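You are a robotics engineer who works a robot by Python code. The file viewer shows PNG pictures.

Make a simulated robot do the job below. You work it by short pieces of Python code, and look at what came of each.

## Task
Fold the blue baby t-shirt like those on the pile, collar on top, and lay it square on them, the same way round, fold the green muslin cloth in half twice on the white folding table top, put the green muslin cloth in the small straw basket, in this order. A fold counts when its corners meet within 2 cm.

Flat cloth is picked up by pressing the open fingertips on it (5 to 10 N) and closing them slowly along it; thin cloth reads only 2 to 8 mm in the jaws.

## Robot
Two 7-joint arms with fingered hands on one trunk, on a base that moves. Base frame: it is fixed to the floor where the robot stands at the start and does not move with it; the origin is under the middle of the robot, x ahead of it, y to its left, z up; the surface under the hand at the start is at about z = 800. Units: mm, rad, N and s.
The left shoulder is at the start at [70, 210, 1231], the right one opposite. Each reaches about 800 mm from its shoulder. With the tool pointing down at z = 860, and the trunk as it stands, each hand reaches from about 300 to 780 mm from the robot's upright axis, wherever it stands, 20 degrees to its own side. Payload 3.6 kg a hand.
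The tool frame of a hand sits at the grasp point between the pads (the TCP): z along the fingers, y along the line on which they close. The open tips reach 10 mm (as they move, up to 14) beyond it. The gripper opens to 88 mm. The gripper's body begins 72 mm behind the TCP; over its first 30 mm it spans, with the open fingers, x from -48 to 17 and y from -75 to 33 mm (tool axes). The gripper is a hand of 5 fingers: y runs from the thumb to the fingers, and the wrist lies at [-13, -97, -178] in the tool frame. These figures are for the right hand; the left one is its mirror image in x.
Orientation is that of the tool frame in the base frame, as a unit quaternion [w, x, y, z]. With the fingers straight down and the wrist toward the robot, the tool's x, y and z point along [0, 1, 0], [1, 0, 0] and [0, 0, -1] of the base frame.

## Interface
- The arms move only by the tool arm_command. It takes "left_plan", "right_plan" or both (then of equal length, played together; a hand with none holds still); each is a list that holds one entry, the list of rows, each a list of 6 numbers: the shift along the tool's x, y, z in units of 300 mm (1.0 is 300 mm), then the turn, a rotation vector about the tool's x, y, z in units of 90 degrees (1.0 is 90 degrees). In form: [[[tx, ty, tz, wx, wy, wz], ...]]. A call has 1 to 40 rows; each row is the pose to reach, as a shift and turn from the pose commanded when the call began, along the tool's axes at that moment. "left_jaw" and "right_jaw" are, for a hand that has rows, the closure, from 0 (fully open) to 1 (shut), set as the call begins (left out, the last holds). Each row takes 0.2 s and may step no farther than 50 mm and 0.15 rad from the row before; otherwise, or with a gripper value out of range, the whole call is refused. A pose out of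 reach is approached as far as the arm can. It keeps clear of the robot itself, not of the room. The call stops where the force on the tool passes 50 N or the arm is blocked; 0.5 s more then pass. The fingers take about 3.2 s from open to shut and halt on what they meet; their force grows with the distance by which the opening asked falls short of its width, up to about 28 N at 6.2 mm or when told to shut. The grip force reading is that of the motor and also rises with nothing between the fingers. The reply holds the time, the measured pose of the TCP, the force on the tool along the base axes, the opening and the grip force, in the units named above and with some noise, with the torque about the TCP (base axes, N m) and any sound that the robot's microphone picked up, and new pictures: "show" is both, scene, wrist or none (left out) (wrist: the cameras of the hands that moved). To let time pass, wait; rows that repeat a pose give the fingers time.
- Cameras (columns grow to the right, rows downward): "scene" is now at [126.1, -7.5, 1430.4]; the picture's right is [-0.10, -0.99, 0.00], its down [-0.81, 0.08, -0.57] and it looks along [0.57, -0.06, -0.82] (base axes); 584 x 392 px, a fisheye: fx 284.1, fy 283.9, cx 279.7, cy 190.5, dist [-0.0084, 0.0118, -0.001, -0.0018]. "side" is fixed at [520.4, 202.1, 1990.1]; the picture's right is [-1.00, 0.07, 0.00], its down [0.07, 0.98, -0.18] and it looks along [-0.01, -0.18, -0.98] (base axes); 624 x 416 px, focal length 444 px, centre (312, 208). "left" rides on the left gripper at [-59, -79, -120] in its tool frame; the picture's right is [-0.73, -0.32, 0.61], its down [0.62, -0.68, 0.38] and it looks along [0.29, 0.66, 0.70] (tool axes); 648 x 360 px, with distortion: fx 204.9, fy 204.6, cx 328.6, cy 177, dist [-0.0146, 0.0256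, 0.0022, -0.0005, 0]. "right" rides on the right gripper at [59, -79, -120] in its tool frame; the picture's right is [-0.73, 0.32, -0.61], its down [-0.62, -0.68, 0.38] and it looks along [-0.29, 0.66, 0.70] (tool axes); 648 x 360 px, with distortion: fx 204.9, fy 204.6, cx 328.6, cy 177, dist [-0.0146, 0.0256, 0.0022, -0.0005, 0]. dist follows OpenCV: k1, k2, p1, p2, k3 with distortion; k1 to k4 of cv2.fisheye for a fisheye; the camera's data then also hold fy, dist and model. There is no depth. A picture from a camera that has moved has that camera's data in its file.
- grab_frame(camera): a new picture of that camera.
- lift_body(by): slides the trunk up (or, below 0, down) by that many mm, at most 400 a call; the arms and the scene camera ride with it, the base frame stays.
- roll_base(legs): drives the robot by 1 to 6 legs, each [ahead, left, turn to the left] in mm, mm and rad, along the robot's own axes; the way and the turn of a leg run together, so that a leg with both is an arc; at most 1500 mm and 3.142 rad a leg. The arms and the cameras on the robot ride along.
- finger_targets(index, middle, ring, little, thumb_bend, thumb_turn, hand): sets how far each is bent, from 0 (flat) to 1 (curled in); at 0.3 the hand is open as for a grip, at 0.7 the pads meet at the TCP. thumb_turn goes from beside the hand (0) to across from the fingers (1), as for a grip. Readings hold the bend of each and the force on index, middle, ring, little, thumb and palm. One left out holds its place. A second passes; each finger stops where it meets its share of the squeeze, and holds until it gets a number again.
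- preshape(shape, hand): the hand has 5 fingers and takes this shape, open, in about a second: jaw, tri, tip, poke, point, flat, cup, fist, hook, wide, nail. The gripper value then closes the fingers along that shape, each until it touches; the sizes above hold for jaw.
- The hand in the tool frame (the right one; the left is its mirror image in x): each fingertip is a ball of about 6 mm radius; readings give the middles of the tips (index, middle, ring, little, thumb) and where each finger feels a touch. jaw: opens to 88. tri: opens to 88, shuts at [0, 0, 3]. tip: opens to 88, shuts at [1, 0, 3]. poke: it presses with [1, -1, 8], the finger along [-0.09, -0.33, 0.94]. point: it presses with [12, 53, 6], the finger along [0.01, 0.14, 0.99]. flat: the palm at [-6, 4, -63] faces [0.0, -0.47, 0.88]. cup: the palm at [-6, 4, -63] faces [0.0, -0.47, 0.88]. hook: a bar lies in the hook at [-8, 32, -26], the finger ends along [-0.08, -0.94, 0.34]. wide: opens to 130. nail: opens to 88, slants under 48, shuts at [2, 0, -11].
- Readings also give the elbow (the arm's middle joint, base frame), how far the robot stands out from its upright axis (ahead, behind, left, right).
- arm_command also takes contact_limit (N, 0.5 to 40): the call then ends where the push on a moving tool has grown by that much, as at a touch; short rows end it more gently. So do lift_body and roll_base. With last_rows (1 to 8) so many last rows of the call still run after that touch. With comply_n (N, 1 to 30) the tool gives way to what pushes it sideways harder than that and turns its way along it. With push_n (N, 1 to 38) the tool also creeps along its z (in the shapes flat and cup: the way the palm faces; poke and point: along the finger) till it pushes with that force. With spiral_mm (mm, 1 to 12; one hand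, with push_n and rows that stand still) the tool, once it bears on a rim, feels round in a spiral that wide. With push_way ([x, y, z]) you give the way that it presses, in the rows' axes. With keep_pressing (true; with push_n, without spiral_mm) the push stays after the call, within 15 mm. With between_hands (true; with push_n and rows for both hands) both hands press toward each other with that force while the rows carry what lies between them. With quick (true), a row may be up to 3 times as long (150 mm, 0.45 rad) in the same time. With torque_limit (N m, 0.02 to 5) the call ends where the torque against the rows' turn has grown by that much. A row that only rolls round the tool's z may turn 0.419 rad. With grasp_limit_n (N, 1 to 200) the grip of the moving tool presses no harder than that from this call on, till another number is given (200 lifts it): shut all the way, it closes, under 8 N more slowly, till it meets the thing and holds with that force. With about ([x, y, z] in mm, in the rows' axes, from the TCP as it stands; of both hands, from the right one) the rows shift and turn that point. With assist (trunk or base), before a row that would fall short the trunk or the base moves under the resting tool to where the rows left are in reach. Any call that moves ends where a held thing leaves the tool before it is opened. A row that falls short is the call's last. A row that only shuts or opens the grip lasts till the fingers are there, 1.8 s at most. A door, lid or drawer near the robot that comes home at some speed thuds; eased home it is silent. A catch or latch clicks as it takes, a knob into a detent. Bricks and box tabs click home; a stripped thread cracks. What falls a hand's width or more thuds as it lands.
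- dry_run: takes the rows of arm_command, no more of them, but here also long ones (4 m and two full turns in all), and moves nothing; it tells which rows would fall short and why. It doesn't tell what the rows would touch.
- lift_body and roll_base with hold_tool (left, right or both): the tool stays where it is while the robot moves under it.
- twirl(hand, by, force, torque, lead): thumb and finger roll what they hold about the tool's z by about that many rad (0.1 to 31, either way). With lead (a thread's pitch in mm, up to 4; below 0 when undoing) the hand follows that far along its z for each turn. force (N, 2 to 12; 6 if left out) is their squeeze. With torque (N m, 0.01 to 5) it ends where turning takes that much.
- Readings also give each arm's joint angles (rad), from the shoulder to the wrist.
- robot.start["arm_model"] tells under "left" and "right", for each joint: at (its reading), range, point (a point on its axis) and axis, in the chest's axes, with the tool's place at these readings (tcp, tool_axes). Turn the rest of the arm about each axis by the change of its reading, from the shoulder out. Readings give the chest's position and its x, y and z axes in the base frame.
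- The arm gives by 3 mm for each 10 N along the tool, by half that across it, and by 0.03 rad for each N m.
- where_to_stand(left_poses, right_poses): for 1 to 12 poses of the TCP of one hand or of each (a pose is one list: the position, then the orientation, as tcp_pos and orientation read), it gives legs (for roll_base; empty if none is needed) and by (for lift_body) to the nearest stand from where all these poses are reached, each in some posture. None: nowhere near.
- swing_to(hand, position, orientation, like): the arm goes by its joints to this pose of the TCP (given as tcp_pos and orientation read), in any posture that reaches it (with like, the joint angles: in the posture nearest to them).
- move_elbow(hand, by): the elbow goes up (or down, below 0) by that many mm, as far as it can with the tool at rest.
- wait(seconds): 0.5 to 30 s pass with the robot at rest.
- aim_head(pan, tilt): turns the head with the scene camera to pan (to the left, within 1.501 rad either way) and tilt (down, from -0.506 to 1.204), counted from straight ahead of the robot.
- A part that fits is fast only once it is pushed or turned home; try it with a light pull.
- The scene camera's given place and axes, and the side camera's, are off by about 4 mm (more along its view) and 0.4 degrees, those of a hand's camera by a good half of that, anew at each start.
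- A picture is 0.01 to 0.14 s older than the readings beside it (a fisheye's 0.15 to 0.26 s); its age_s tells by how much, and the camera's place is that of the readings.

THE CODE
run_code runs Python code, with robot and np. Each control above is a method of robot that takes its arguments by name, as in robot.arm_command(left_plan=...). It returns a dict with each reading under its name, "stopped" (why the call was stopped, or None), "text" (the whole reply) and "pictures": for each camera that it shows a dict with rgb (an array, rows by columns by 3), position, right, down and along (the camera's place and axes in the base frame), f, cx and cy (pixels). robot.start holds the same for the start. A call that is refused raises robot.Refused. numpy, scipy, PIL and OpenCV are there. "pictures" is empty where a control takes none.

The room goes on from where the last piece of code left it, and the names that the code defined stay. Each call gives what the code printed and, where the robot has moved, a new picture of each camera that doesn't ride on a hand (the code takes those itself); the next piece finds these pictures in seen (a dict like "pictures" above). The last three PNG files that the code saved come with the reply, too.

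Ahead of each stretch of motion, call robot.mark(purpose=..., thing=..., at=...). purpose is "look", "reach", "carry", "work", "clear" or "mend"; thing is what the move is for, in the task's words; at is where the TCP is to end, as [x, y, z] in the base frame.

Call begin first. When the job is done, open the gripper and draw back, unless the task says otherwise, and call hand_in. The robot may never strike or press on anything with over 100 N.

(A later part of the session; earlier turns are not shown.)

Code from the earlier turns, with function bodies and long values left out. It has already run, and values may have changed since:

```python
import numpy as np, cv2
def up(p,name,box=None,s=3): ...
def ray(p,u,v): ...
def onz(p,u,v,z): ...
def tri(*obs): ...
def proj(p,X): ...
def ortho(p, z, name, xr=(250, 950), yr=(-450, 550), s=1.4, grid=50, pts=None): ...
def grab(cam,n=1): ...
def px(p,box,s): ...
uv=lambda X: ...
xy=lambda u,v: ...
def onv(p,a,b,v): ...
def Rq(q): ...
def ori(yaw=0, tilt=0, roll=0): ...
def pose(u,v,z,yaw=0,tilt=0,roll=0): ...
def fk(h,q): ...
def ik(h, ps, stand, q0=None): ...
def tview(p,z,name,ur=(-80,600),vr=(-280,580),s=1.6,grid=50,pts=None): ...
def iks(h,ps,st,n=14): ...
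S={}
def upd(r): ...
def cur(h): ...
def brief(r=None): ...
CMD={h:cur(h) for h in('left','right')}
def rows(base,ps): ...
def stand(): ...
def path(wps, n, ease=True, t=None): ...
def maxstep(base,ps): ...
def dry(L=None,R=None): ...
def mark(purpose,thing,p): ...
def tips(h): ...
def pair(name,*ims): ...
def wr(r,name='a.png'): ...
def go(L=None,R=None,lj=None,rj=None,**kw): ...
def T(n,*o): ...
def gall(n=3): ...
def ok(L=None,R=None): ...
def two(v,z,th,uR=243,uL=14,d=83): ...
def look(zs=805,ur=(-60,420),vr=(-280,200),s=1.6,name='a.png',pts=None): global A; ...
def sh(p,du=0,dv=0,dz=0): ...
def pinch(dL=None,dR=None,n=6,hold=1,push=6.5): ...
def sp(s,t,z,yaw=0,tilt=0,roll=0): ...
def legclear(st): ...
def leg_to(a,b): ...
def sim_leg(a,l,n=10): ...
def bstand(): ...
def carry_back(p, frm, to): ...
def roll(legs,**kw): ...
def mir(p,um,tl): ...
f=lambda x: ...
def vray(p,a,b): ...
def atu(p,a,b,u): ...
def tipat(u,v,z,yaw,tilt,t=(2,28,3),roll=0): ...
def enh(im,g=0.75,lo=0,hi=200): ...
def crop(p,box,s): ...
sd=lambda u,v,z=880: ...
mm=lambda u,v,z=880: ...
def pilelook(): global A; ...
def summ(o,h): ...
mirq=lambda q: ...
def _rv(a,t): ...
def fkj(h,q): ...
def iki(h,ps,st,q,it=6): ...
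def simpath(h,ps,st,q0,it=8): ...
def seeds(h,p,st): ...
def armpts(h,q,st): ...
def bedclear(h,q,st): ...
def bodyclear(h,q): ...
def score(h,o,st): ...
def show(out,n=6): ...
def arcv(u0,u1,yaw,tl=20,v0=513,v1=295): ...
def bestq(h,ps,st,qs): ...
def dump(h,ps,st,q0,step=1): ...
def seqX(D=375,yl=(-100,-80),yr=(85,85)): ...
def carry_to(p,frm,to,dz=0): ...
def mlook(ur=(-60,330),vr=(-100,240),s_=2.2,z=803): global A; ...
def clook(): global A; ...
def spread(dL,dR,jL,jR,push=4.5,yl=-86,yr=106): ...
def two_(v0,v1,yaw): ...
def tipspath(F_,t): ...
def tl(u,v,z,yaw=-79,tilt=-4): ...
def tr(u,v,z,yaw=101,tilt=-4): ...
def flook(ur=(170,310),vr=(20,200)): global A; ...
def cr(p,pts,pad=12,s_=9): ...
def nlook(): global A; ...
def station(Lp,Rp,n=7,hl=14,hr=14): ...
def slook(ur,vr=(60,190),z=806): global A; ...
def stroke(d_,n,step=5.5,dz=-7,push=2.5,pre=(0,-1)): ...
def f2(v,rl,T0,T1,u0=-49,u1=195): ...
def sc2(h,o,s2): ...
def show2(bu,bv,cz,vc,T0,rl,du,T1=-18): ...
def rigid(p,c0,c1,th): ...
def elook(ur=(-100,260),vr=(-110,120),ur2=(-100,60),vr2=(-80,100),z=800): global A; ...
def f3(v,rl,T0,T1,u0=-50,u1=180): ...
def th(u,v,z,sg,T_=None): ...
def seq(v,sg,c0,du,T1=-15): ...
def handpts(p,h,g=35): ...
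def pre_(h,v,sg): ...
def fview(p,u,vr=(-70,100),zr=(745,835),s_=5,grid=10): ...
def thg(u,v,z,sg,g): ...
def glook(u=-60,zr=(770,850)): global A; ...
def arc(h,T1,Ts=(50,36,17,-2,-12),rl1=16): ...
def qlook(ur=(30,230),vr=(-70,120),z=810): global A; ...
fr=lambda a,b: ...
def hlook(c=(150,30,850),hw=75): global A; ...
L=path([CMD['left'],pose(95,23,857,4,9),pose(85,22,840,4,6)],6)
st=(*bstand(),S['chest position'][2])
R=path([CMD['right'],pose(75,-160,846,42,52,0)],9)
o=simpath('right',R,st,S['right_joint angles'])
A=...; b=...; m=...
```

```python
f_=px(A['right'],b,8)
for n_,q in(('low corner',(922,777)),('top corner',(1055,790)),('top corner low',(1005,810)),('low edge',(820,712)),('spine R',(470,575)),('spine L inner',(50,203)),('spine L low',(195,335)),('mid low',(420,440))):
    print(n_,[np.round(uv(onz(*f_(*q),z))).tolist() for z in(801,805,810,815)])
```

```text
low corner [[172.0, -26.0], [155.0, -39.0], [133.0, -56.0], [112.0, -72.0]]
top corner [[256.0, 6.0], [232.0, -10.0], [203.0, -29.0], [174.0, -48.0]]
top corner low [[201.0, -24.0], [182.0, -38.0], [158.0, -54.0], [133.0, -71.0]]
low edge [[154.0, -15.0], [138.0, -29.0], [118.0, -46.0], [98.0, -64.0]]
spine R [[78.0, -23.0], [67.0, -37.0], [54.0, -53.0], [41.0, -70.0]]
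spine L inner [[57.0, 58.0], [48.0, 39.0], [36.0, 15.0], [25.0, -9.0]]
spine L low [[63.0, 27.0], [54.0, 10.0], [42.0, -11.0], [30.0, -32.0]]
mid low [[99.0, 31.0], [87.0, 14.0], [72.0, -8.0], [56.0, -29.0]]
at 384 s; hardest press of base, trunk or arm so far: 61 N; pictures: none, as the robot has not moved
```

```python
L=path([CMD['left'],pose(58,24,843,4,9)],6)
o=simpath('left',L,st,S['left_joint angles']); print(summ(o,'left'),o[-1][0])
mark('mend','green muslin cloth',L[-1]); r=go(L,None,1,None)
def rlook(c=(110,0,815)):
    global A,b,f_
    A=gall(8)
    m=proj(A['right'],np.array([[*xy(*c[:2]),c[2]]]))[0]; b=(int(m[0]-90),int(m[1]-70),int(m[0]+80),int(m[1]+60)); f_=px(A['right'],b,6)
    pair('a.png',enh(crop(A['right'],b,6),0.6,5,210),enh(crop(A['left'],(270,90,490,350),3),0.75,10,220))
    pair('b.png',enh(tview(A['scene'],805,None,(-10,230),(-80,130),3,grid=25),0.9,0,230),enh(tview(A['side'],805,None,(-10,230),(-80,130),3,grid=25),0.9,0,230))
rlook()
```

```text
err 0 marg 0.17(j6) elb v 222..232 z 977..979 u -274..-251 [ 0.05  0.22 -0.75  1.88 -0.41 -1.24  0.91]
left off the last row by 3.7
['hardest press of base, trunk or arm so far: 61 N', 'stops so far: 1']
stopped: None clock 385.8
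left [57.5 25.1] 839.5 yaw 4 w 0.0 gf 10.1 F [0.5, -0.2, -0.4] ff [0.1, 0.0, 0.0, 0.0, 0.0, 0.0] q [0.04, 0.24, -0.75, 1.89, -0.42, -1.23, 0.93] elb [-274.7  235.1] 977.0
right [  74.8 -159.7] 846.1 yaw 42 w 52.7 gf 0.0 F [0.4, 0.3, 0.8] ff [0.0, 0.0, 0.0, 0.1, 0.0, 0.1] q [-0.2, 0.26, -0.09, 1.54, -1.03, 0.69, 1.19] elb [-341.  -316.8] 982.0
at 386 s; hardest press of base, trunk or arm so far: 61 N; pictures: scene, side, a.png, b.png
```

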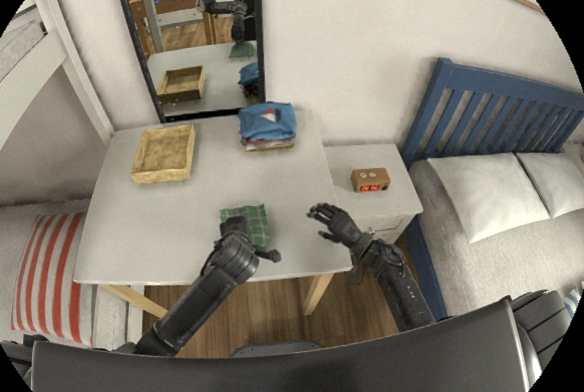

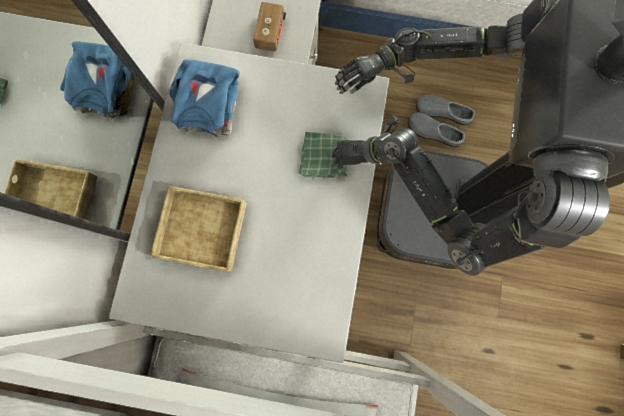

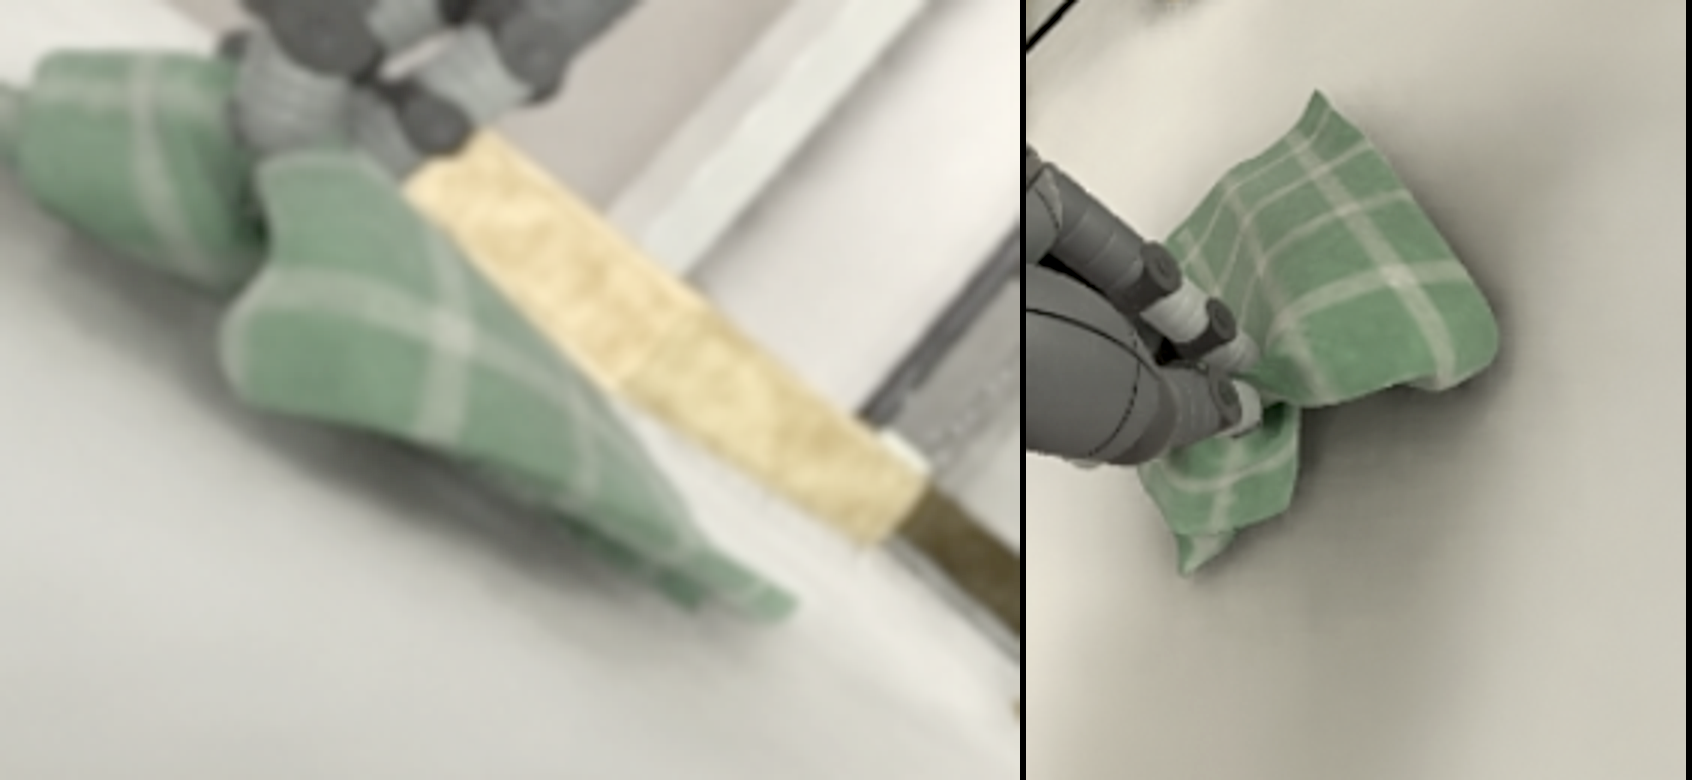

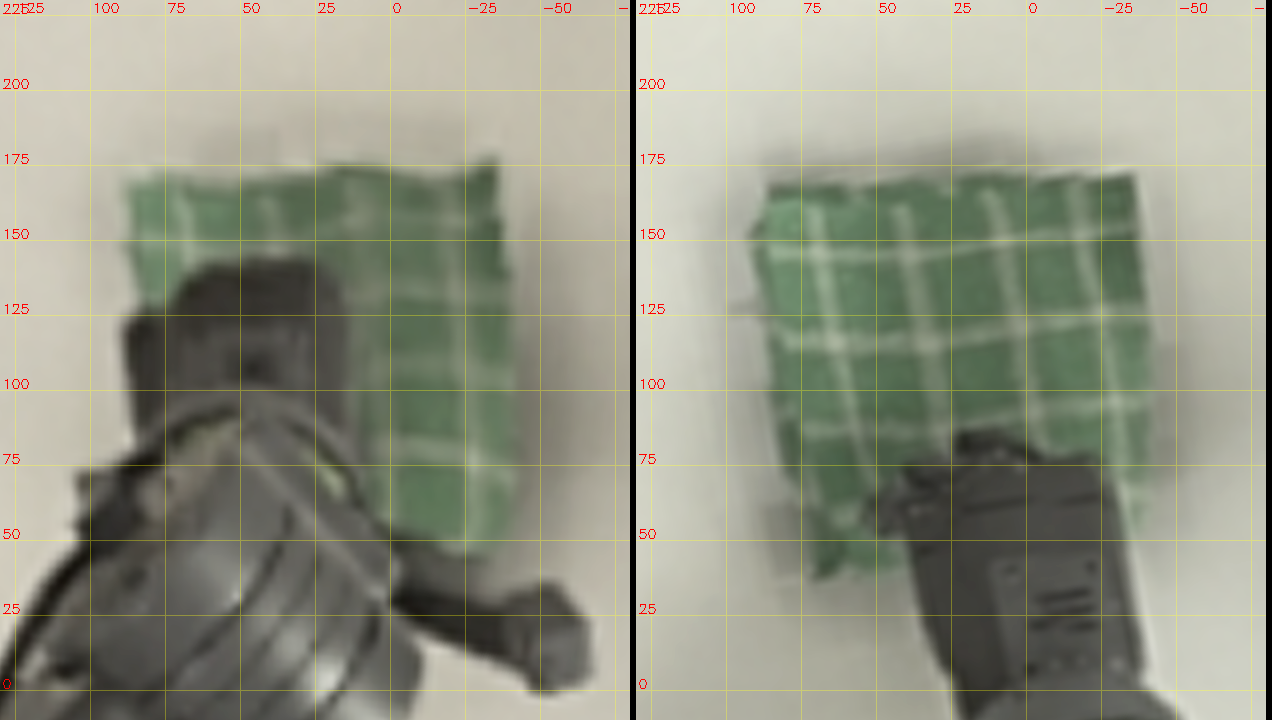

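```python
L=path([CMD['left'],pose(58,24,828,4,6),pose(59,24,816,4,3)],6)
o=simpath('left',L,st,S['left_joint angles']); print(summ(o,'left'),o[-1][0])
r=go(L,None,1,None)
rlook()
```

```text
err 0 marg 0.17(j6) elb v 227..232 z 977..978 u -272..-263 [ 0.09  0.21 -0.74  1.78 -0.31 -1.24  0.89]
['hardest press of base, trunk or arm so far: 61 N', 'stops so far: 1']
stopped: None clock 387.3
left [58.6 25.3] 813.5 yaw 4 w 0.0 gf 10.1 F [0.1, 0.0, 1.8] ff [0.0, 0.0, 0.0, 0.0, 0.0, 0.0] q [0.07, 0.22, -0.73, 1.8, -0.32, -1.24, 0.9] elb [-264.7  228.3] 977.0
right [  74.7 -159.7] 846.1 yaw 42 w 52.7 gf 0.1 F [0.4, 0.4, 0.8] ff [0.0, 0.0, 0.0, 0.1, 0.0, 0.1] q [-0.2, 0.26, -0.09, 1.54, -1.03, 0.69, 1.19] elb [-341.  -316.8] 982.0
at 387 s; hardest press of base, trunk or arm so far: 61 N; pictures: scene, side, a.png, b.png
```

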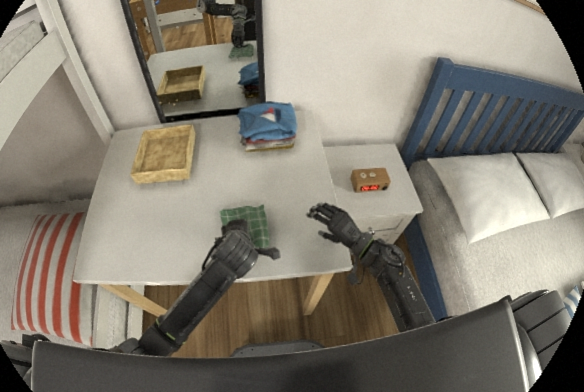

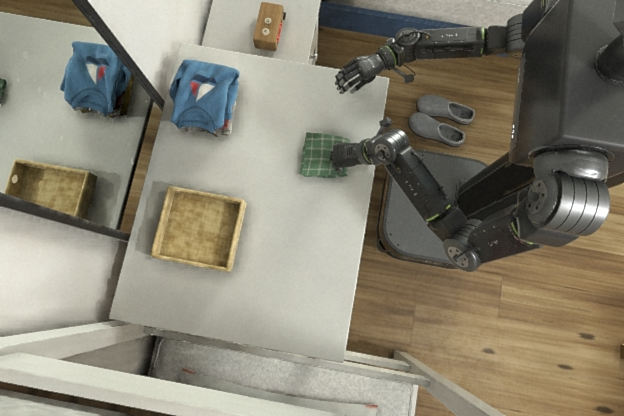

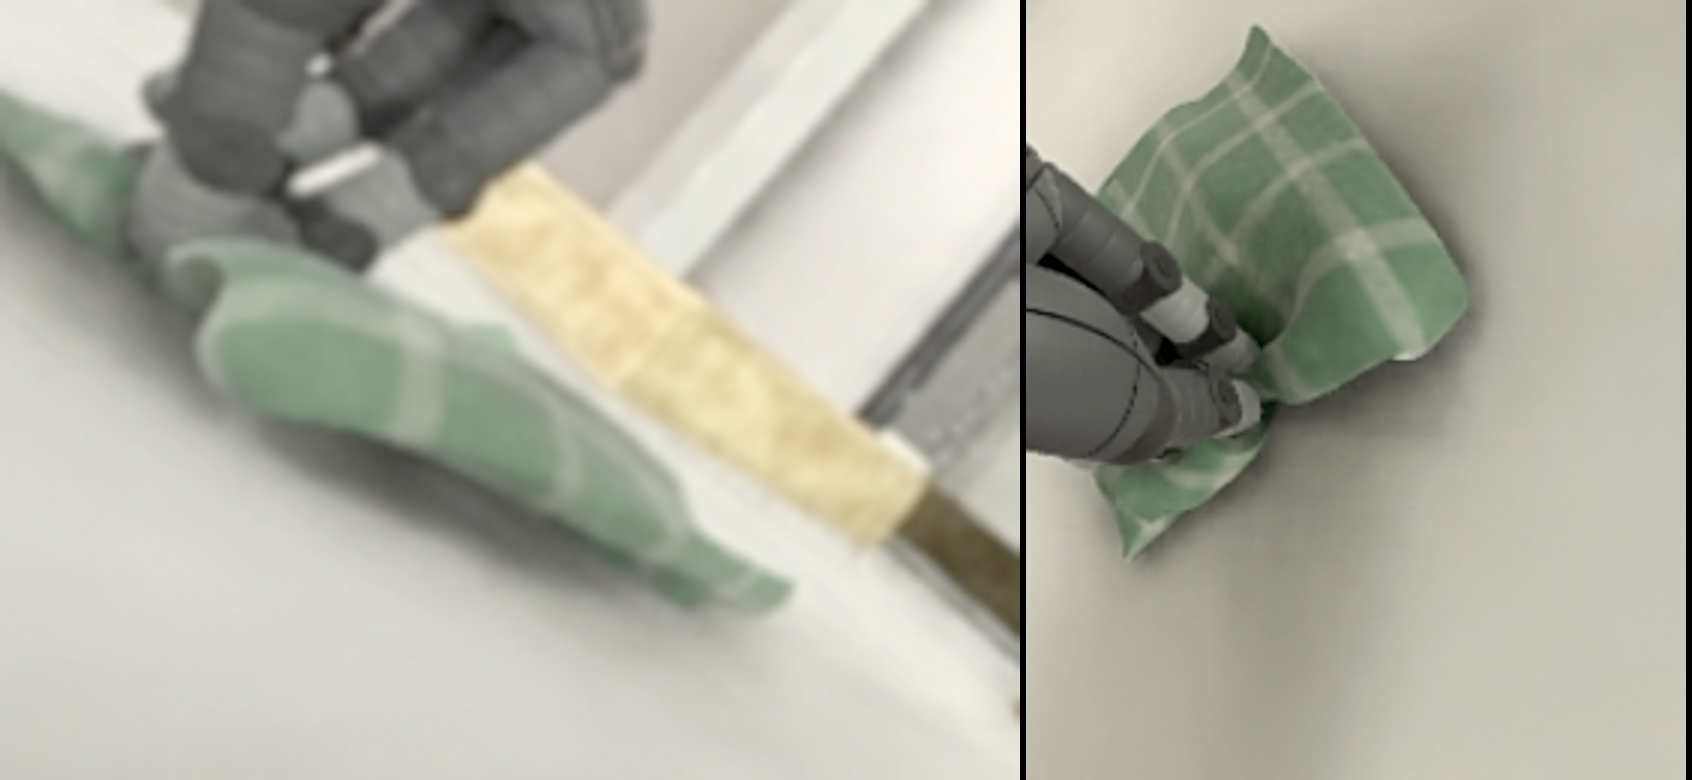

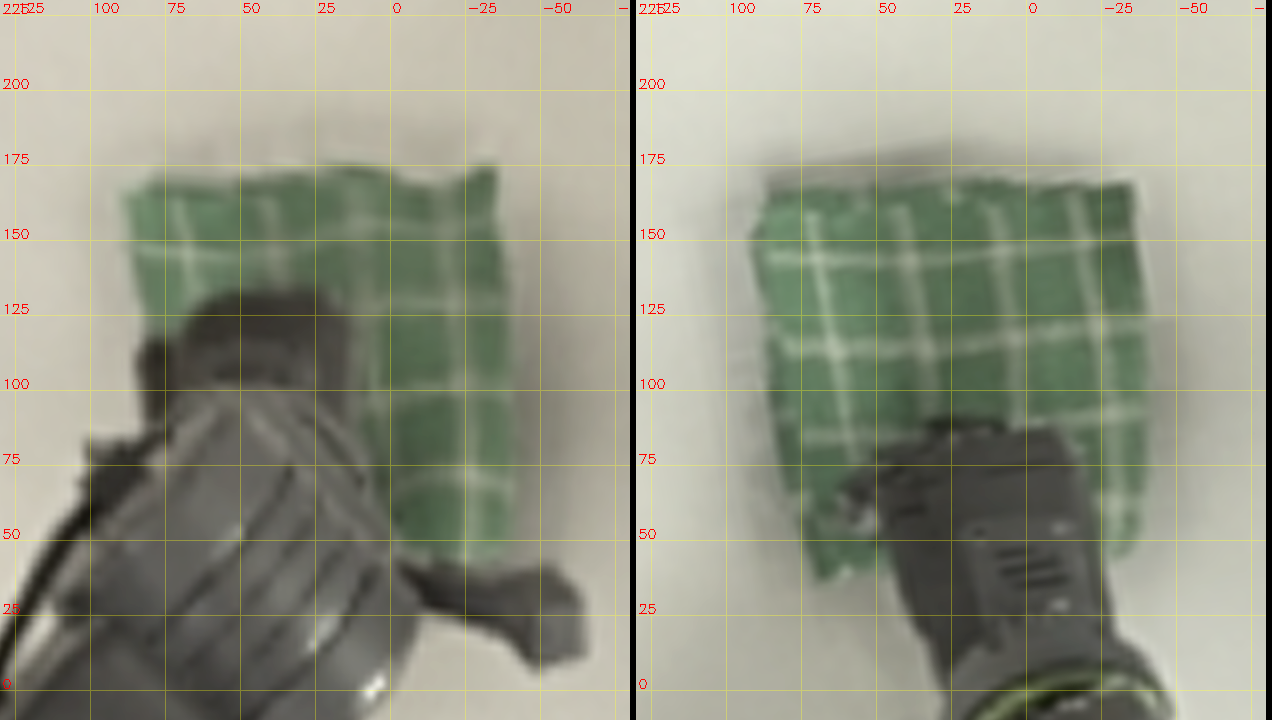

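```python
p0=CMD['left']
L=[sh(p0,0,0,z) for z in(1,2,4,8)]+path([sh(p0,0,0,8),pose(70,45,855,-8,8),pose(120,130,880,-45,22)],9)
o=simpath('left',L,st,S['left_joint angles']); print(summ(o,'left'),o[-1][0])
if ok(L):
    mark('mend','green muslin cloth',L[-1]); r=go(L,None,0.6,None)
    A=gall(10)
    m=proj(A['right'],np.array([[*xy(100,10),815]]))[0]; b=(int(m[0]-100),int(m[1]-70),int(m[0]+70),int(m[1]+60)); f_=px(A['right'],b,5)
    m=proj(A['left'],np.array([[*xy(100,30),815]]))[0]; b_l=(int(m[0]-110),int(m[1]-85),int(m[0]+110),int(m[1]+85)); g_=px(A['left'],b_l,4)
    pair('a.png',enh(crop(A['left'],b_l,4),0.7,10,220),enh(crop(A['right'],b,5),0.6,5,210))
    pair('b.png',enh(tview(A['scene'],805,None,(-10,230),(-80,130),3,grid=25),0.9,0,230),enh(tview(A['side'],805,None,(-10,230),(-80,130),3,grid=25),0.9,0,230))
```

```text
err 0 marg 0.15(j6) elb v 227..420 z 978..1125 u -263..-189 [ 0.62  0.97 -1.22  1.73  1.02 -0.19 -0.04]
left off the last row by 3.9
['hardest press of base, trunk or arm so far: 61 N', 'stops so far: 1']
stopped: None clock 391.3
left [119.2 131.3] 876.4 yaw -45 w 35.5 gf 0.0 F [-0.1, -1.1, -0.3] ff [0.0, 0.0, 0.1, 0.0, 0.0, 0.0] q [0.62, 0.98, -1.24, 1.74, 0.94, -0.16, 0.04] elb [-188.6  421.7] 1127.0
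right [  74.8 -158.9] 846.2 yaw 42 w 52.7 gf 0.1 F [0.4, 0.0, 0.6] ff [0.1, 0.0, 0.0, 0.0, 0.0, 0.0] q [-0.2, 0.26, -0.09, 1.54, -1.03, 0.69, 1.18] elb [-341.3 -315.8] 982.0
at 391 s; hardest press of base, trunk or arm so far: 61 N; pictures: scene, side, a.png, b.png
```

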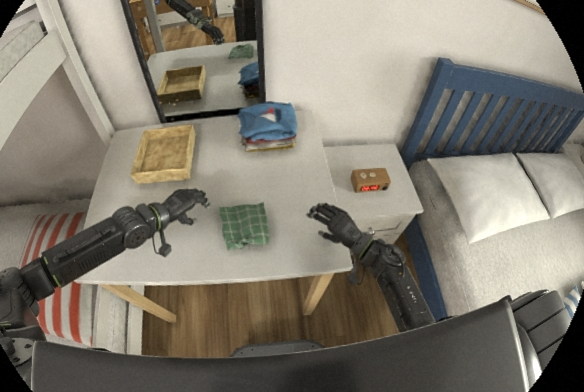

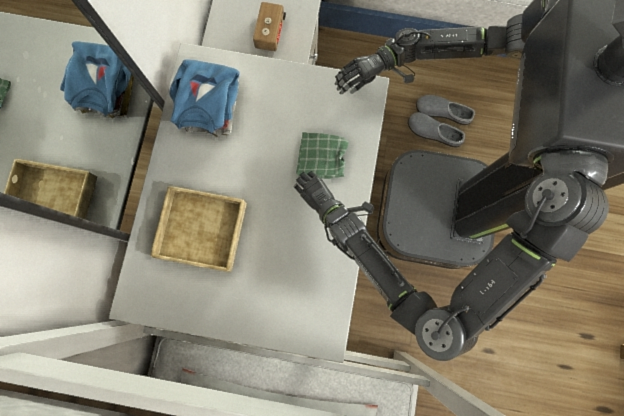

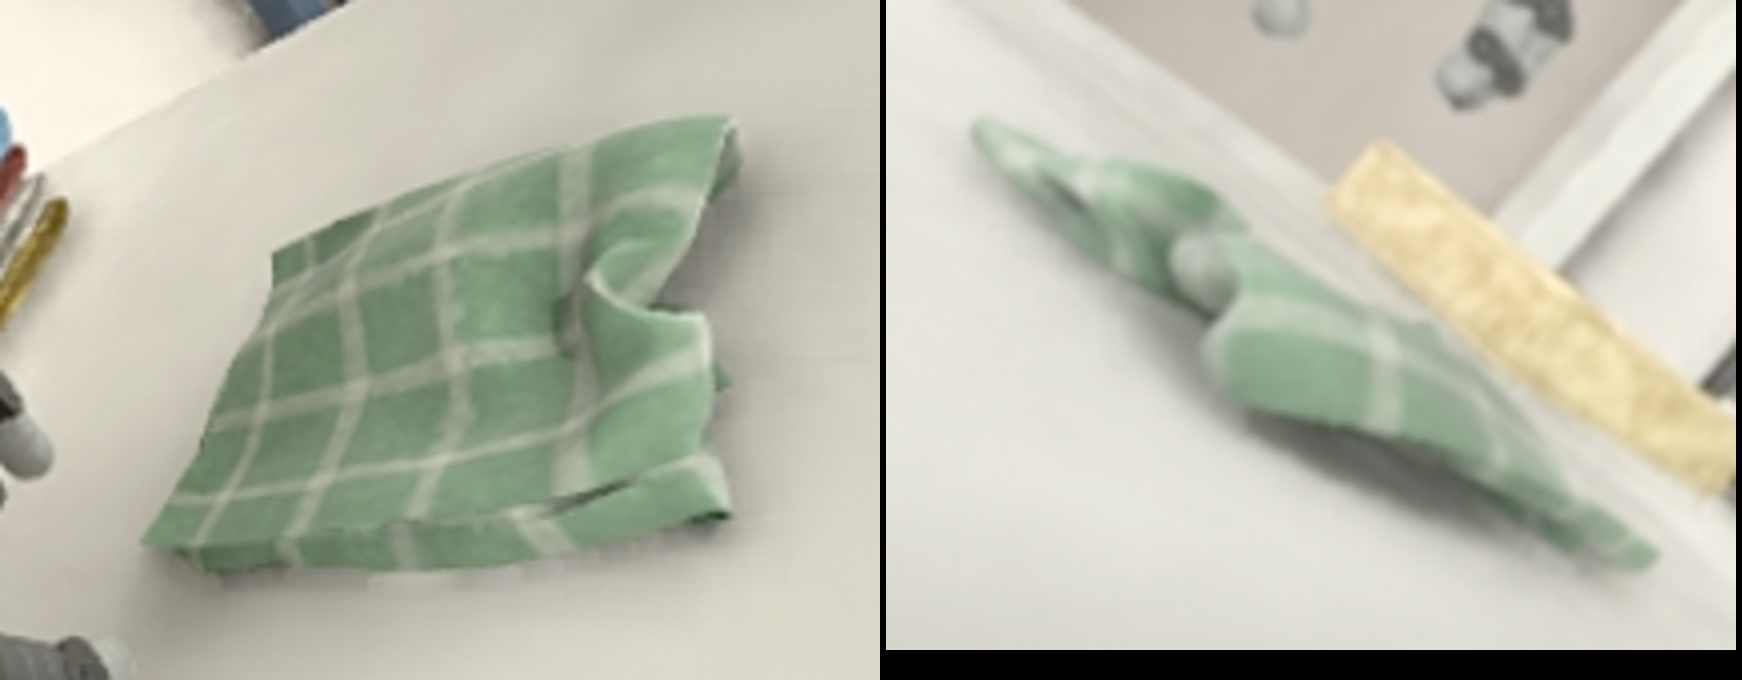

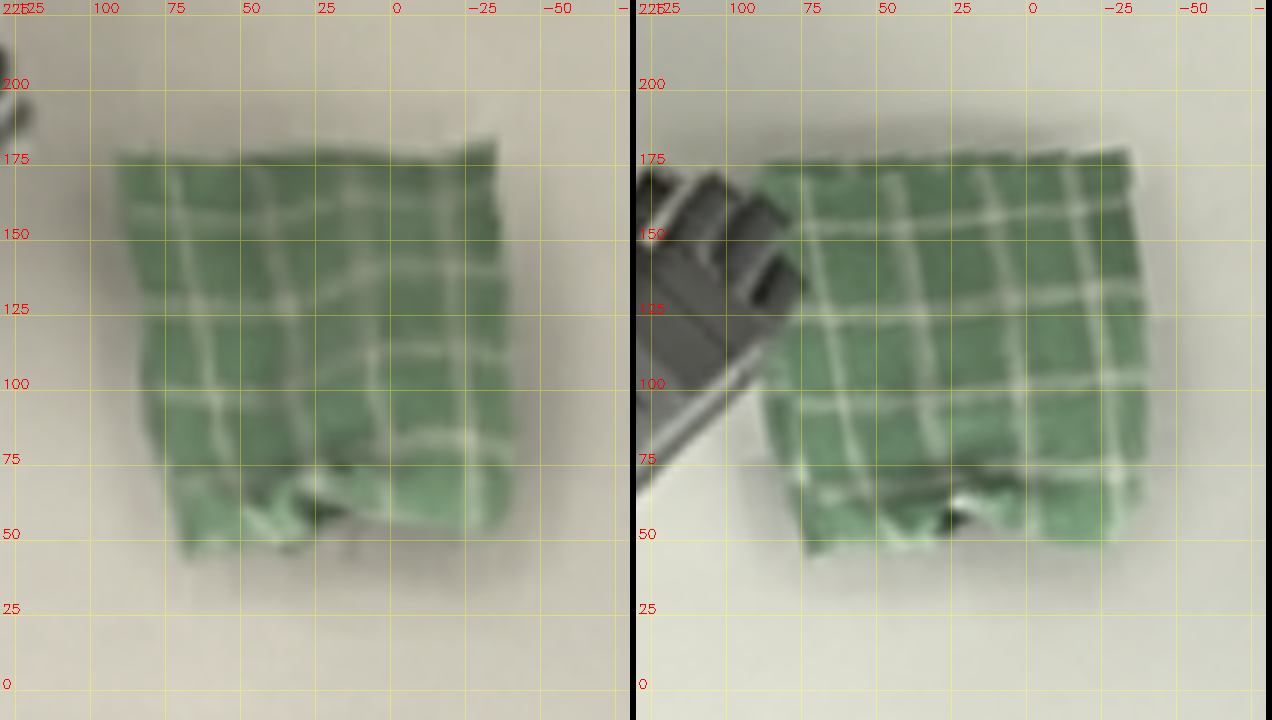

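```python
st=(*bstand(),S['chest position'][2]); qL=S['left_joint angles']; qR=S['right_joint angles']
def turn(p,c0,c1,th_,n): return [rigid(p,c0,np.array(c0)+f*(np.array(c1)-c0),th_*f) for f in [0.5*x+0.25*(1-np.cos(np.pi*x)) for x in np.arange(1,n+1)/n]]
for bu in(-380,-450):
    s2=(bu,-27,0,st[3])
    for y0,tot in((7,-97),(7,-135),(7,-180),(20,-160)):
        p0=pose(110,48,811,y0,0); c0=carry_to(cur('left'),st[:3],s2[:3])
        ps=path([c0,pose(110,50,845,y0,6),p0],10)+turn(p0,np.array([112,22.]),(60,-10),tot,24)
        o=simpath('left',ps,s2,qL); E=np.array([x[1] for x in o]); Q=np.array([x[0] for x in o])
        print(bu,y0,tot,summ(o,'left'),'first fail',np.argmax(E>1) if (E>1).any() else None,'q6',Q[:,5].min().round(2),Q[:,5].max().round(2),o[-1][0])
    for y0,tot in((90,-83),(60,-50)):
        p0=pose(86,-15,811,y0,0); c0=carry_to(cur('right'),st[:3],s2[:3])
        ps=path([c0,pose(80,-60,870,y0,15),p0],12)+turn(p0,np.array([60,-10.]),(0,-20),tot,14)
        o=simpath('right',ps,s2,qR); Q=np.array([x[0] for x in o]); print(bu,'right',y0,summ(o,'right'),'q2',Q[:,1].min().round(2),o[-1][0],round(min(bodyclear('right',q) for q in Q)))
```

```text
-380 7 -97 err 0 marg 0.17(j6) elb v 215..410 z 984..1100 u -242..-121 first fail None q6 -1.24 -0.3 [ 0.66  0.36 -1.06  1.29  1.28 -1.01 -1.  ]
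-380 7 -135 err 0 marg 0.06(j6) elb v 201..410 z 984..1100 u -242..-78 first fail None q6 -1.36 -0.3 [ 0.83  0.14 -1.14  0.9   1.49 -1.36 -1.7 ]
-380 7 -180 err 4 marg 0.06(j6) elb v 99..410 z 984..1165 u -242..-40 first fail 32 q6 -1.35 -0.3 [ 1.25 -0.22 -2.5   0.56  2.66 -1.35 -2.53]
-380 20 -160 err 0 marg 0.05(j6) elb v 177..408 z 978..1103 u -254..-60 first fail None q6 -1.36 -0.31 [ 0.94  0.09 -1.4   0.8   1.69 -1.36 -1.88]
-380 right 90 err 80 marg 0.09(j5) elb v -398..-204 z 971..1050 u -386..-119 q2 -0.1 [-0.34 -0.1  -0.15  1.88 -2.78  0.85  2.83] 54
-380 right 60 err 81 marg 0.05(j7) elb v -416..-238 z 971..1034 u -349..-165 q2 0.02 [-0.21  0.02 -0.23  1.82 -2.73  0.91  2.94] 73
-450 7 -97 err 0 marg 0.26(j6) elb v 203..408 z 1004..1103 u -271..-152 first fail None q6 -1.15 -0.29 [ 0.8   0.16 -0.96  0.83  1.37 -1.07 -1.28]
-450 7 -135 err 16 marg 0.05(j6) elb v 114..408 z 1004..1133 u -271..-118 first fail 29 q6 -1.36 -0.29 [ 1.01 -0.15 -0.98  0.21  1.42 -1.36 -2.07]
-450 7 -180 err 93 marg 0.06(j6) elb v 114..408 z 1004..1140 u -271..-114 first fail 23 q6 -1.35 -0.29 [ 1.09 -0.15 -2.21  0.25  2.68 -1.23 -2.76]
-450 20 -160 err 22 marg 0.05(j6) elb v 111..406 z 997..1136 u -281..-120 first fail 27 q6 -1.36 -0.3 [ 1.07 -0.14 -1.6   0.25  1.97 -1.36 -2.19]
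-450 right 90 err 93 marg 0.08(j7) elb v -378..-242 z 971..1082 u -396..-146 q2 0.03 [-0.05  0.03 -0.21  1.62 -2.6   0.84  2.88] 76
-450 right 60 err 80 marg 0.05(j7) elb v -395..-240 z 973..1054 u -400..-177 q2 0.03 [ 0.03  0.03 -0.26  1.58 -2.68  0.91  2.94] 73
at 391 s; hardest press of base, trunk or arm so far: 61 N; pictures: none, as the robot has not moved
```

```python
print(np.round(qR,2))
for bu in(-380,-420,-450):
  s2=(bu,-27,0,st[3])
  for nm,vias in(('rev',[pose(0,-235,915,22,22,0)]),('half',[pose(35,-200,885,28,30,0)]),('up',[pose(60,-170,900,20,25,0)]),('yaw',[pose(60,-170,880,10,35,0)])):
    pre=path([cur('right')]+vias,8,ease=False); o0=simpath('right',pre,st,qR)
    p0=pose(86,-15,811,75,0); c0=carry_to(pre[-1],st[:3],s2[:3])
    ps=path([c0,pose(80,-50,860,72,10),p0],10)+turn(p0,np.array([60,-10.]),(0,-20),-70,14)
    o=simpath('right',ps,s2,o0[-1][0]); Q=np.array([x[0] for x in o]); print(bu,nm,o0[-1][0],summ(o,'right'),'q2',Q[:,1].min().round(2),o[-1][0],round(min(bodyclear('right',q) for q in Q)))
```

```text
[-0.2   0.26 -0.09  1.54 -1.03  0.69  1.18]
-380 rev [ 0.13  1.29 -1.02  2.29 -0.45 -0.63  1.48] err 0 marg 0.06(j3) elb v -520..-264 z 1089..1234 u -272..-11 q2 0.14 [ 0.88  0.44 -1.84  1.87  0.11 -1.34  1.72] 133
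-380 half [ 0.19  1.1  -1.07  2.07 -0.77 -0.46  1.66] err 0 marg 0.06(j3) elb v -497..-265 z 1094..1227 u -255..-11 q2 0.15 [ 0.91  0.43 -1.87  1.87  0.12 -1.33  1.75] 139
-380 up [ 0.35  0.98 -1.15  2.12 -0.36 -0.75  1.34] err 0 marg 0.07(j6) elb v -478..-292 z 1045..1229 u -227..-16 q2 0.25 [ 0.61  0.47 -1.52  1.87 -0.01 -1.35  1.46] 129
-380 yaw [-0.09  0.7  -0.75  2.02 -0.79 -0.69  1.37] err 276 marg 0.08(j5) elb v -484..-242 z 971..1232 u -326..-13 q2 0.07 [-0.12  0.07 -0.64  1.87  2.78  1.18 -2.55] 76
-420 rev [ 0.13  1.29 -1.02  2.29 -0.45 -0.63  1.48] err 0 marg 0.07(j3) elb v -519..-251 z 1144..1246 u -310..-51 q2 0.1 [ 1.25  0.28 -2.22  1.76  0.32 -1.15  2.04] 136
-420 half [ 0.19  1.1  -1.07  2.07 -0.77 -0.46  1.66] err 0 marg 0.07(j3) elb v -496..-252 z 1123..1234 u -292..-51 q2 0.1 [ 1.26  0.27 -2.23  1.76  0.33 -1.15  2.05] 170
-420 up [ 0.35  0.98 -1.15  2.12 -0.36 -0.75  1.34] err 0 marg 0.07(j3) elb v -476..-251 z 1106..1248 u -264..-51 q2 0.1 [ 1.24  0.28 -2.21  1.76  0.32 -1.16  2.03] 153
-420 yaw [-0.09  0.7  -0.75  2.02 -0.79 -0.69  1.37] err 0 marg 0.06(j3) elb v -454..-250 z 1040..1245 u -337..-51 q2 0.1 [ 1.23  0.29 -2.2   1.76  0.32 -1.16  2.02] 135
-450 rev [ 0.13  1.29 -1.02  2.29 -0.45 -0.63  1.48] err 0 marg 0.06(j3) elb v -518..-237 z 1144..1249 u -338..-81 q2 0.06 [ 1.34  0.21 -2.31  1.67  0.4  -1.04  2.09] 139
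-450 half [ 0.19  1.1  -1.07  2.07 -0.77 -0.46  1.66] err 0 marg 0.07(j3) elb v -495..-237 z 1123..1231 u -320..-82 q2 0.06 [ 1.34  0.2  -2.31  1.67  0.4  -1.03  2.09] 172
-450 up [ 0.35  0.98 -1.15  2.12 -0.36 -0.75  1.34] err 0 marg 0.06(j3) elb v -476..-240 z 1106..1242 u -292..-81 q2 0.07 [ 1.38  0.17 -2.37  1.67  0.42 -1.01  2.15] 156
-450 yaw [-0.09  0.7  -0.75  2.02 -0.79 -0.69  1.37] err 0 marg 0.06(j3) elb v -449..-237 z 1039..1232 u -364..-82 q2 0.06 [ 1.34  0.21 -2.31  1.67  0.4  -1.03  2.09] 137
at 391 s; hardest press of base, trunk or arm so far: 61 N; pictures: none, as the robot has not moved
```

```python
p0=pose(110,47,814,7,0)
L=path([CMD['left'],pose(108,62,852,-8,8),pose(110,47,828,7,2),p0],11)
L2=turn(p0,np.array([112,22.]),(70,8),-115,19)
o=simpath('left',L+L2,st,qL); print(summ(o,'left'),o[-1][0])
if ok(L):
    mark('mend','green muslin cloth',L2[-1]); go(L,None,0.35,None)
    go([CMD['left']]*3,None,0.35,None,push_n=4.5); print(tips('left'))
    L2=turn(CMD['left'],np.array([112,22.]),(70,8),-115,19)
    if ok(L2):
        go(L2,None,0.35,None,push_n=4.5); print(tips('left'))
        A=gall(6)
        pair('a.png',enh(crop(A['left'],(230,70,500,340),3),0.75,10,220),enh(crop(A['right'],(150,60,350,220),4),0.7,10,220))
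        pair('b.png',enh(tview(A['scene'],805,None,(-50,200),(-110,130),2.8,grid=25),0.9,0,230),enh(tview(A['side'],805,None,(-50,200),(-110,130),2.8,grid=25),0.9,0,230))
```

```text
err 0 marg 0.17(j6) elb v 223..412 z 987..1105 u -235..-94 [ 0.77  0.31 -1.11  1.1   1.48 -1.18 -1.39]
['hardest press of base, trunk or arm so far: 61 N', 'stops so far: 1']
stopped: None clock 394.1
left [109.3  46.8] 811.3 yaw 7 w 56.8 gf 0.0 F [0.7, -0.1, 1.8] ff [0.1, 0.1, 0.0, 0.1, 0.1, 0.0] q [0.2, 0.19, -0.65, 1.64, -0.19, -1.22, 0.84] elb [-225.9  221.6] 985.0
right [  74.6 -159.6] 846.2 yaw 42 w 52.7 gf 0.1 F [0.3, 0.3, 0.6] ff [0.0, 0.1, 0.0, 0.0, 0.0, 0.0] q [-0.2, 0.26, -0.09, 1.54, -1.03, 0.69, 1.18] elb [-341.3 -315.8] 982.0
['hardest press of base, trunk or arm so far: 61 N', 'stops so far: 1']
stopped: None clock 394.9
left [109.5  46.6] 811.4 yaw 7 w 56.9 gf 0.0 F [0.8, 0.3, 4.3] ff [0.1, 0.1, 0.0, 0.0, 0.1, 0.0] q [0.2, 0.19, -0.65, 1.64, -0.2, -1.22, 0.84] elb [-225.9  221.6] 985.0
right [  74.6 -159.7] 846.2 yaw 42 w 52.7 gf 0.0 F [0.4, 0.2, 0.5] ff [0.0, 0.0, 0.0, 0.0, 0.0, 0.1] q [-0.2, 0.26, -0.09, 1.54, -1.03, 0.69, 1.18] elb [-341.3 -315.8] 982.0
[[144.   45.5 808.6]
 [143.4  60.6 808.6]
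 [141.7  73.2 811.2]
 [140.7  87.2 823.1]
 [ 74.9  41.9 808.2]]
['hardest press of base, trunk or arm so far: 61 N', 'stops so far: 1']
stopped: None clock 399.4
left [94.  -0.3] 811.4 yaw -108 w 56.8 gf 0.0 F [0.7, 0.8, 3.5] ff [0.1, 0.0, 0.0, 0.0, 0.0, 0.0] q [0.73, 0.31, -1.06, 1.12, 1.45, -1.2, -1.4] elb [-96.9 249.9] 1066.0
right [  74.8 -159.5] 846.3 yaw 42 w 52.7 gf 0.2 F [0.3, 0.1, 0.7] ff [0.0, 0.0, 0.0, 0.0, 0.0, 0.0] q [-0.21, 0.26, -0.09, 1.54, -1.03, 0.69, 1.18] elb [-341.3 -315.8] 982.0
[[ 78.4 -31.1 808.9]
 [ 91.9 -36.1 808.8]
 [104.6 -40.7 811.5]
 [117.7 -45.5 823.3]
 [104.7  32.8 808.9]]
at 399 s; hardest press of base, trunk or arm so far: 61 N; pictures: scene, side, a.png, b.png
```

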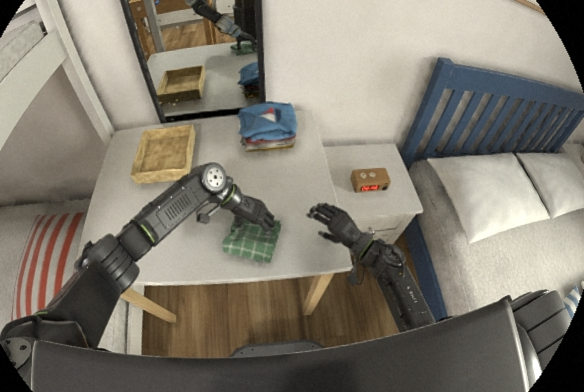

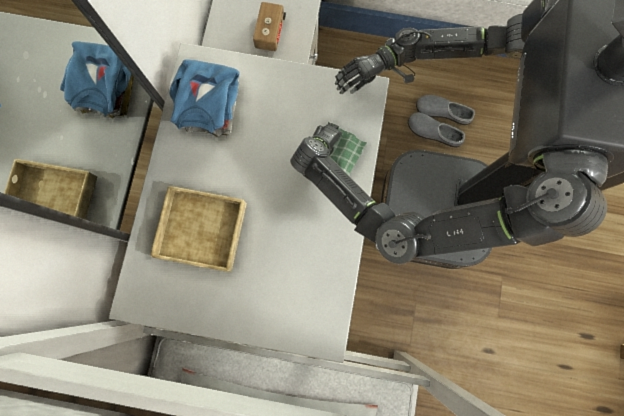

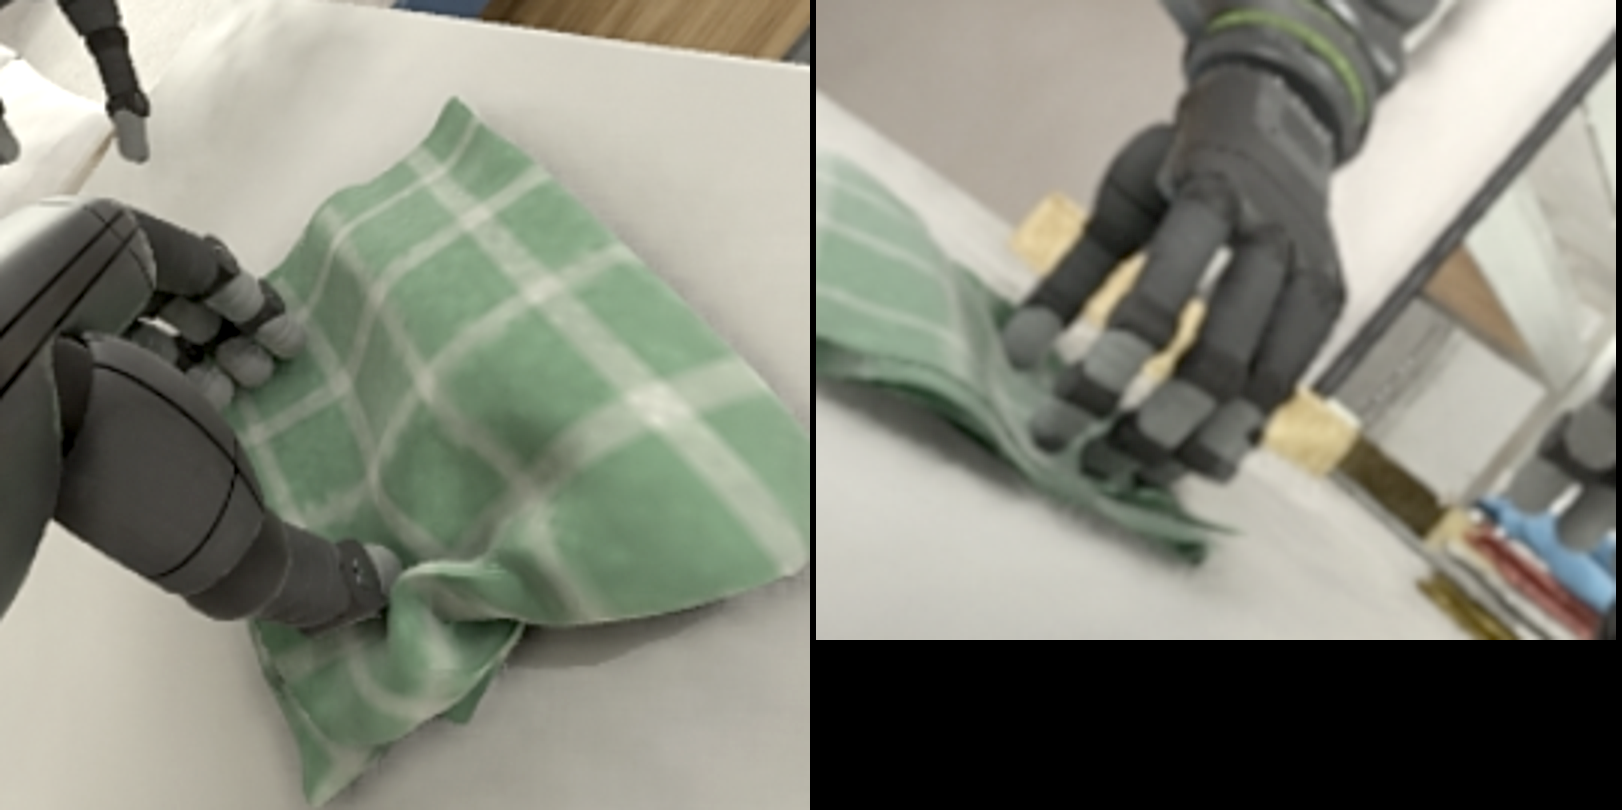

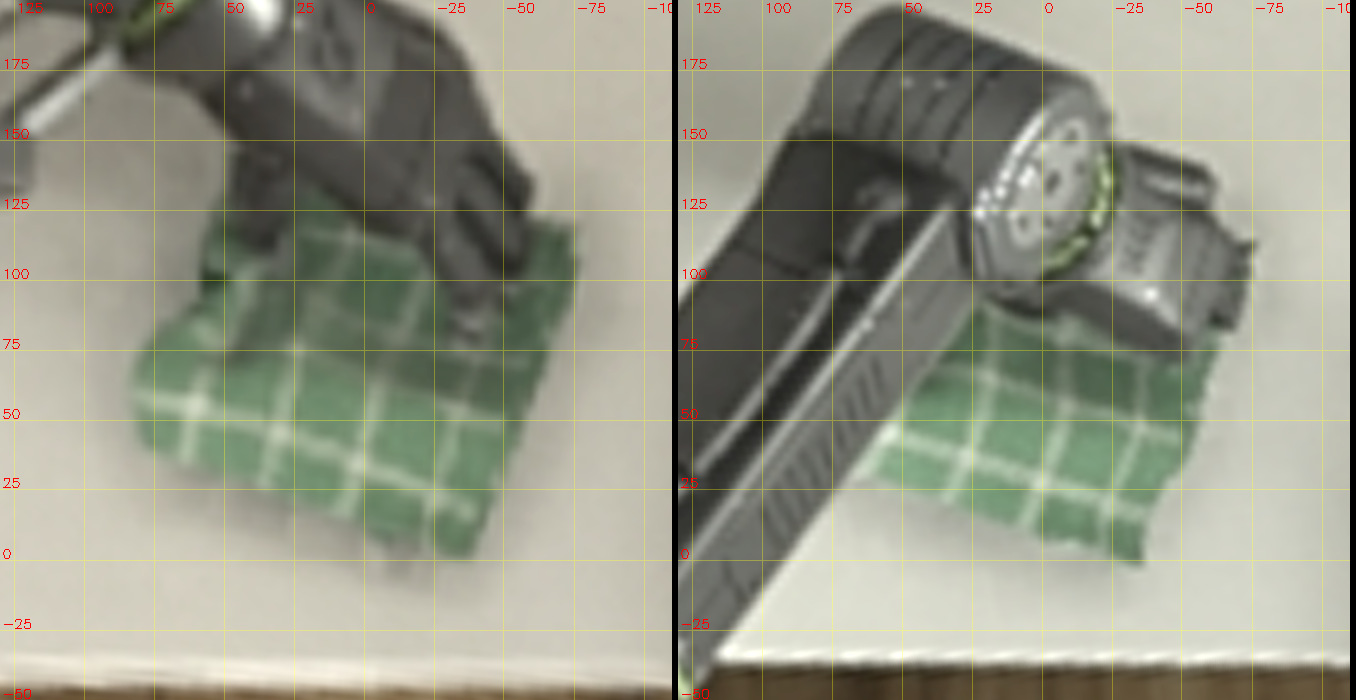

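```python
A=gall(12)
m=proj(A['right'],np.array([[*xy(50,-40),812]]))[0]; b=(int(m[0]-120),int(m[1]-90),int(m[0]+85),int(m[1]+70)); print(b)
pair('a.png',enh(crop(A['right'],b,6),0.55,5,210))
```

```text
(70, 66, 275, 226)
at 399 s; hardest press of base, trunk or arm so far: 61 N; pictures: a.png
```

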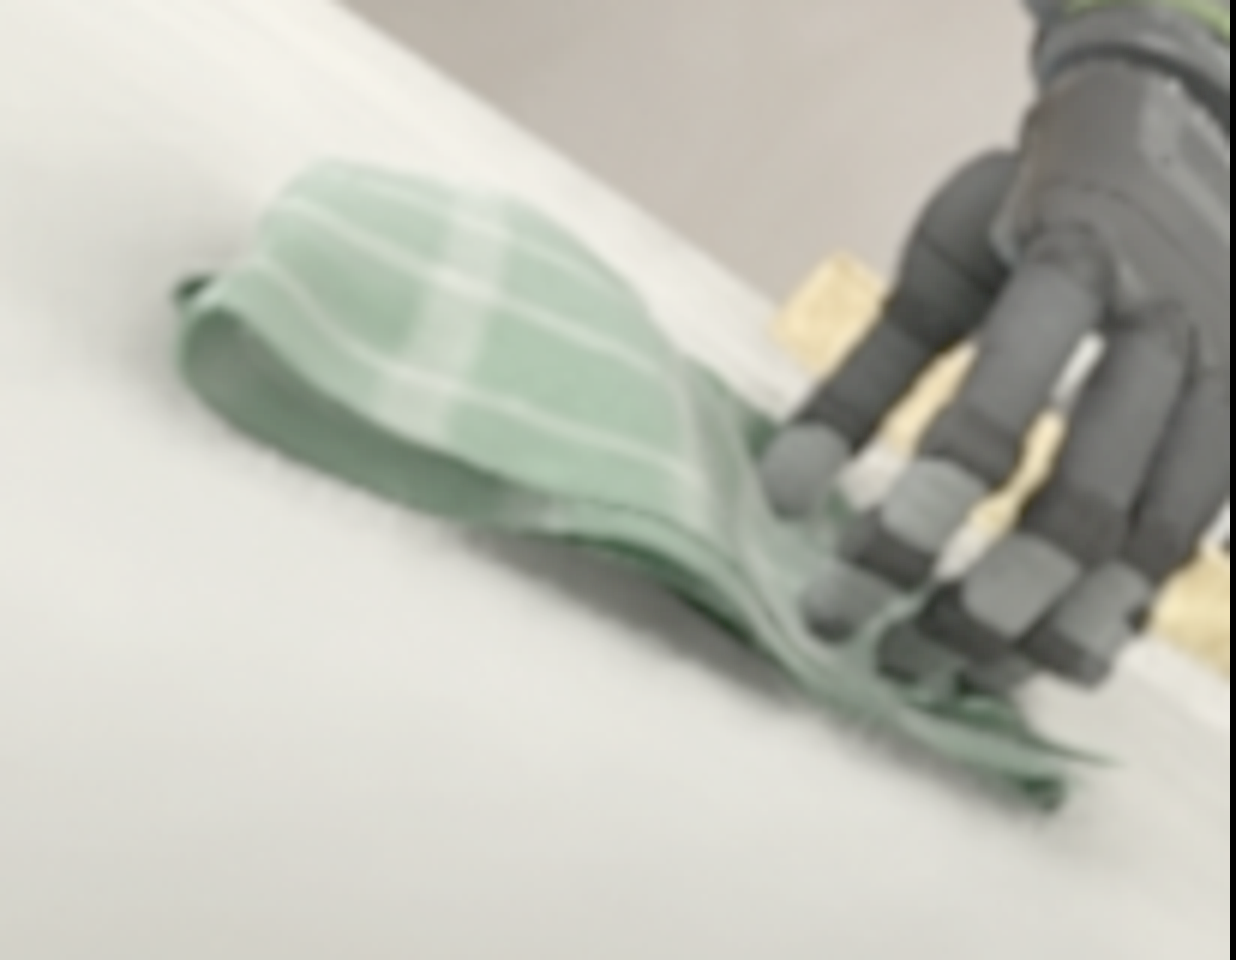

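```python
qL=S['left_joint angles']
p0=pose(100,-1,815,-18,0)
L=path([CMD['left'],sh(CMD['left'],0,0,26),pose(98,0,846,-60,3),pose(100,-1,834,-22,2),p0],14,t=[0,1,4,7.5,9.5])
e0=np.array([55.5,-53.]); L2=turn(p0,np.array([76,10.]),(1,22),-72,13)
o=simpath('left',L+L2,st,qL); print(summ(o,'left'),o[-1][0],np.round(score('left',o,st),2))
if ok(L):
    mark('mend','green muslin cloth',L2[-1]); go(L,None,0.64,None)
    go([CMD['left']]*2,None,0.64,None,push_n=4.5); print(tips('left'))
    L2=turn(CMD['left'],np.array([76,10.]),(1,22),-72,13)
    if ok(L2):
        go(L2,None,0.64,None,push_n=4.5); print(tips('left'))
        A=gall(6)
        pair('a.png',enh(crop(A['left'],(230,70,500,340),3),0.75,10,220),enh(crop(A['right'],(20,0,260,200),4),0.7,10,220))
        pair('b.png',enh(tview(A['scene'],805,None,(-110,130),(-90,130),2.8,grid=25),0.9,0,230),enh(tview(A['left'],803,None,(-110,130),(-90,130),2.8,grid=25),0.9,0,230))
```

```text
err 0 marg 0.18(j6) elb v 245..327 z 1000..1073 u -198..-95 [ 0.59  0.58 -1.23  1.69  1.17 -0.88 -0.71] [  0.18 202.77  97.49]
step left (np.float64(13.1), 0.235)
at 399 s; hardest press of base, trunk or arm so far: 61 N; pictures: scene, side
```

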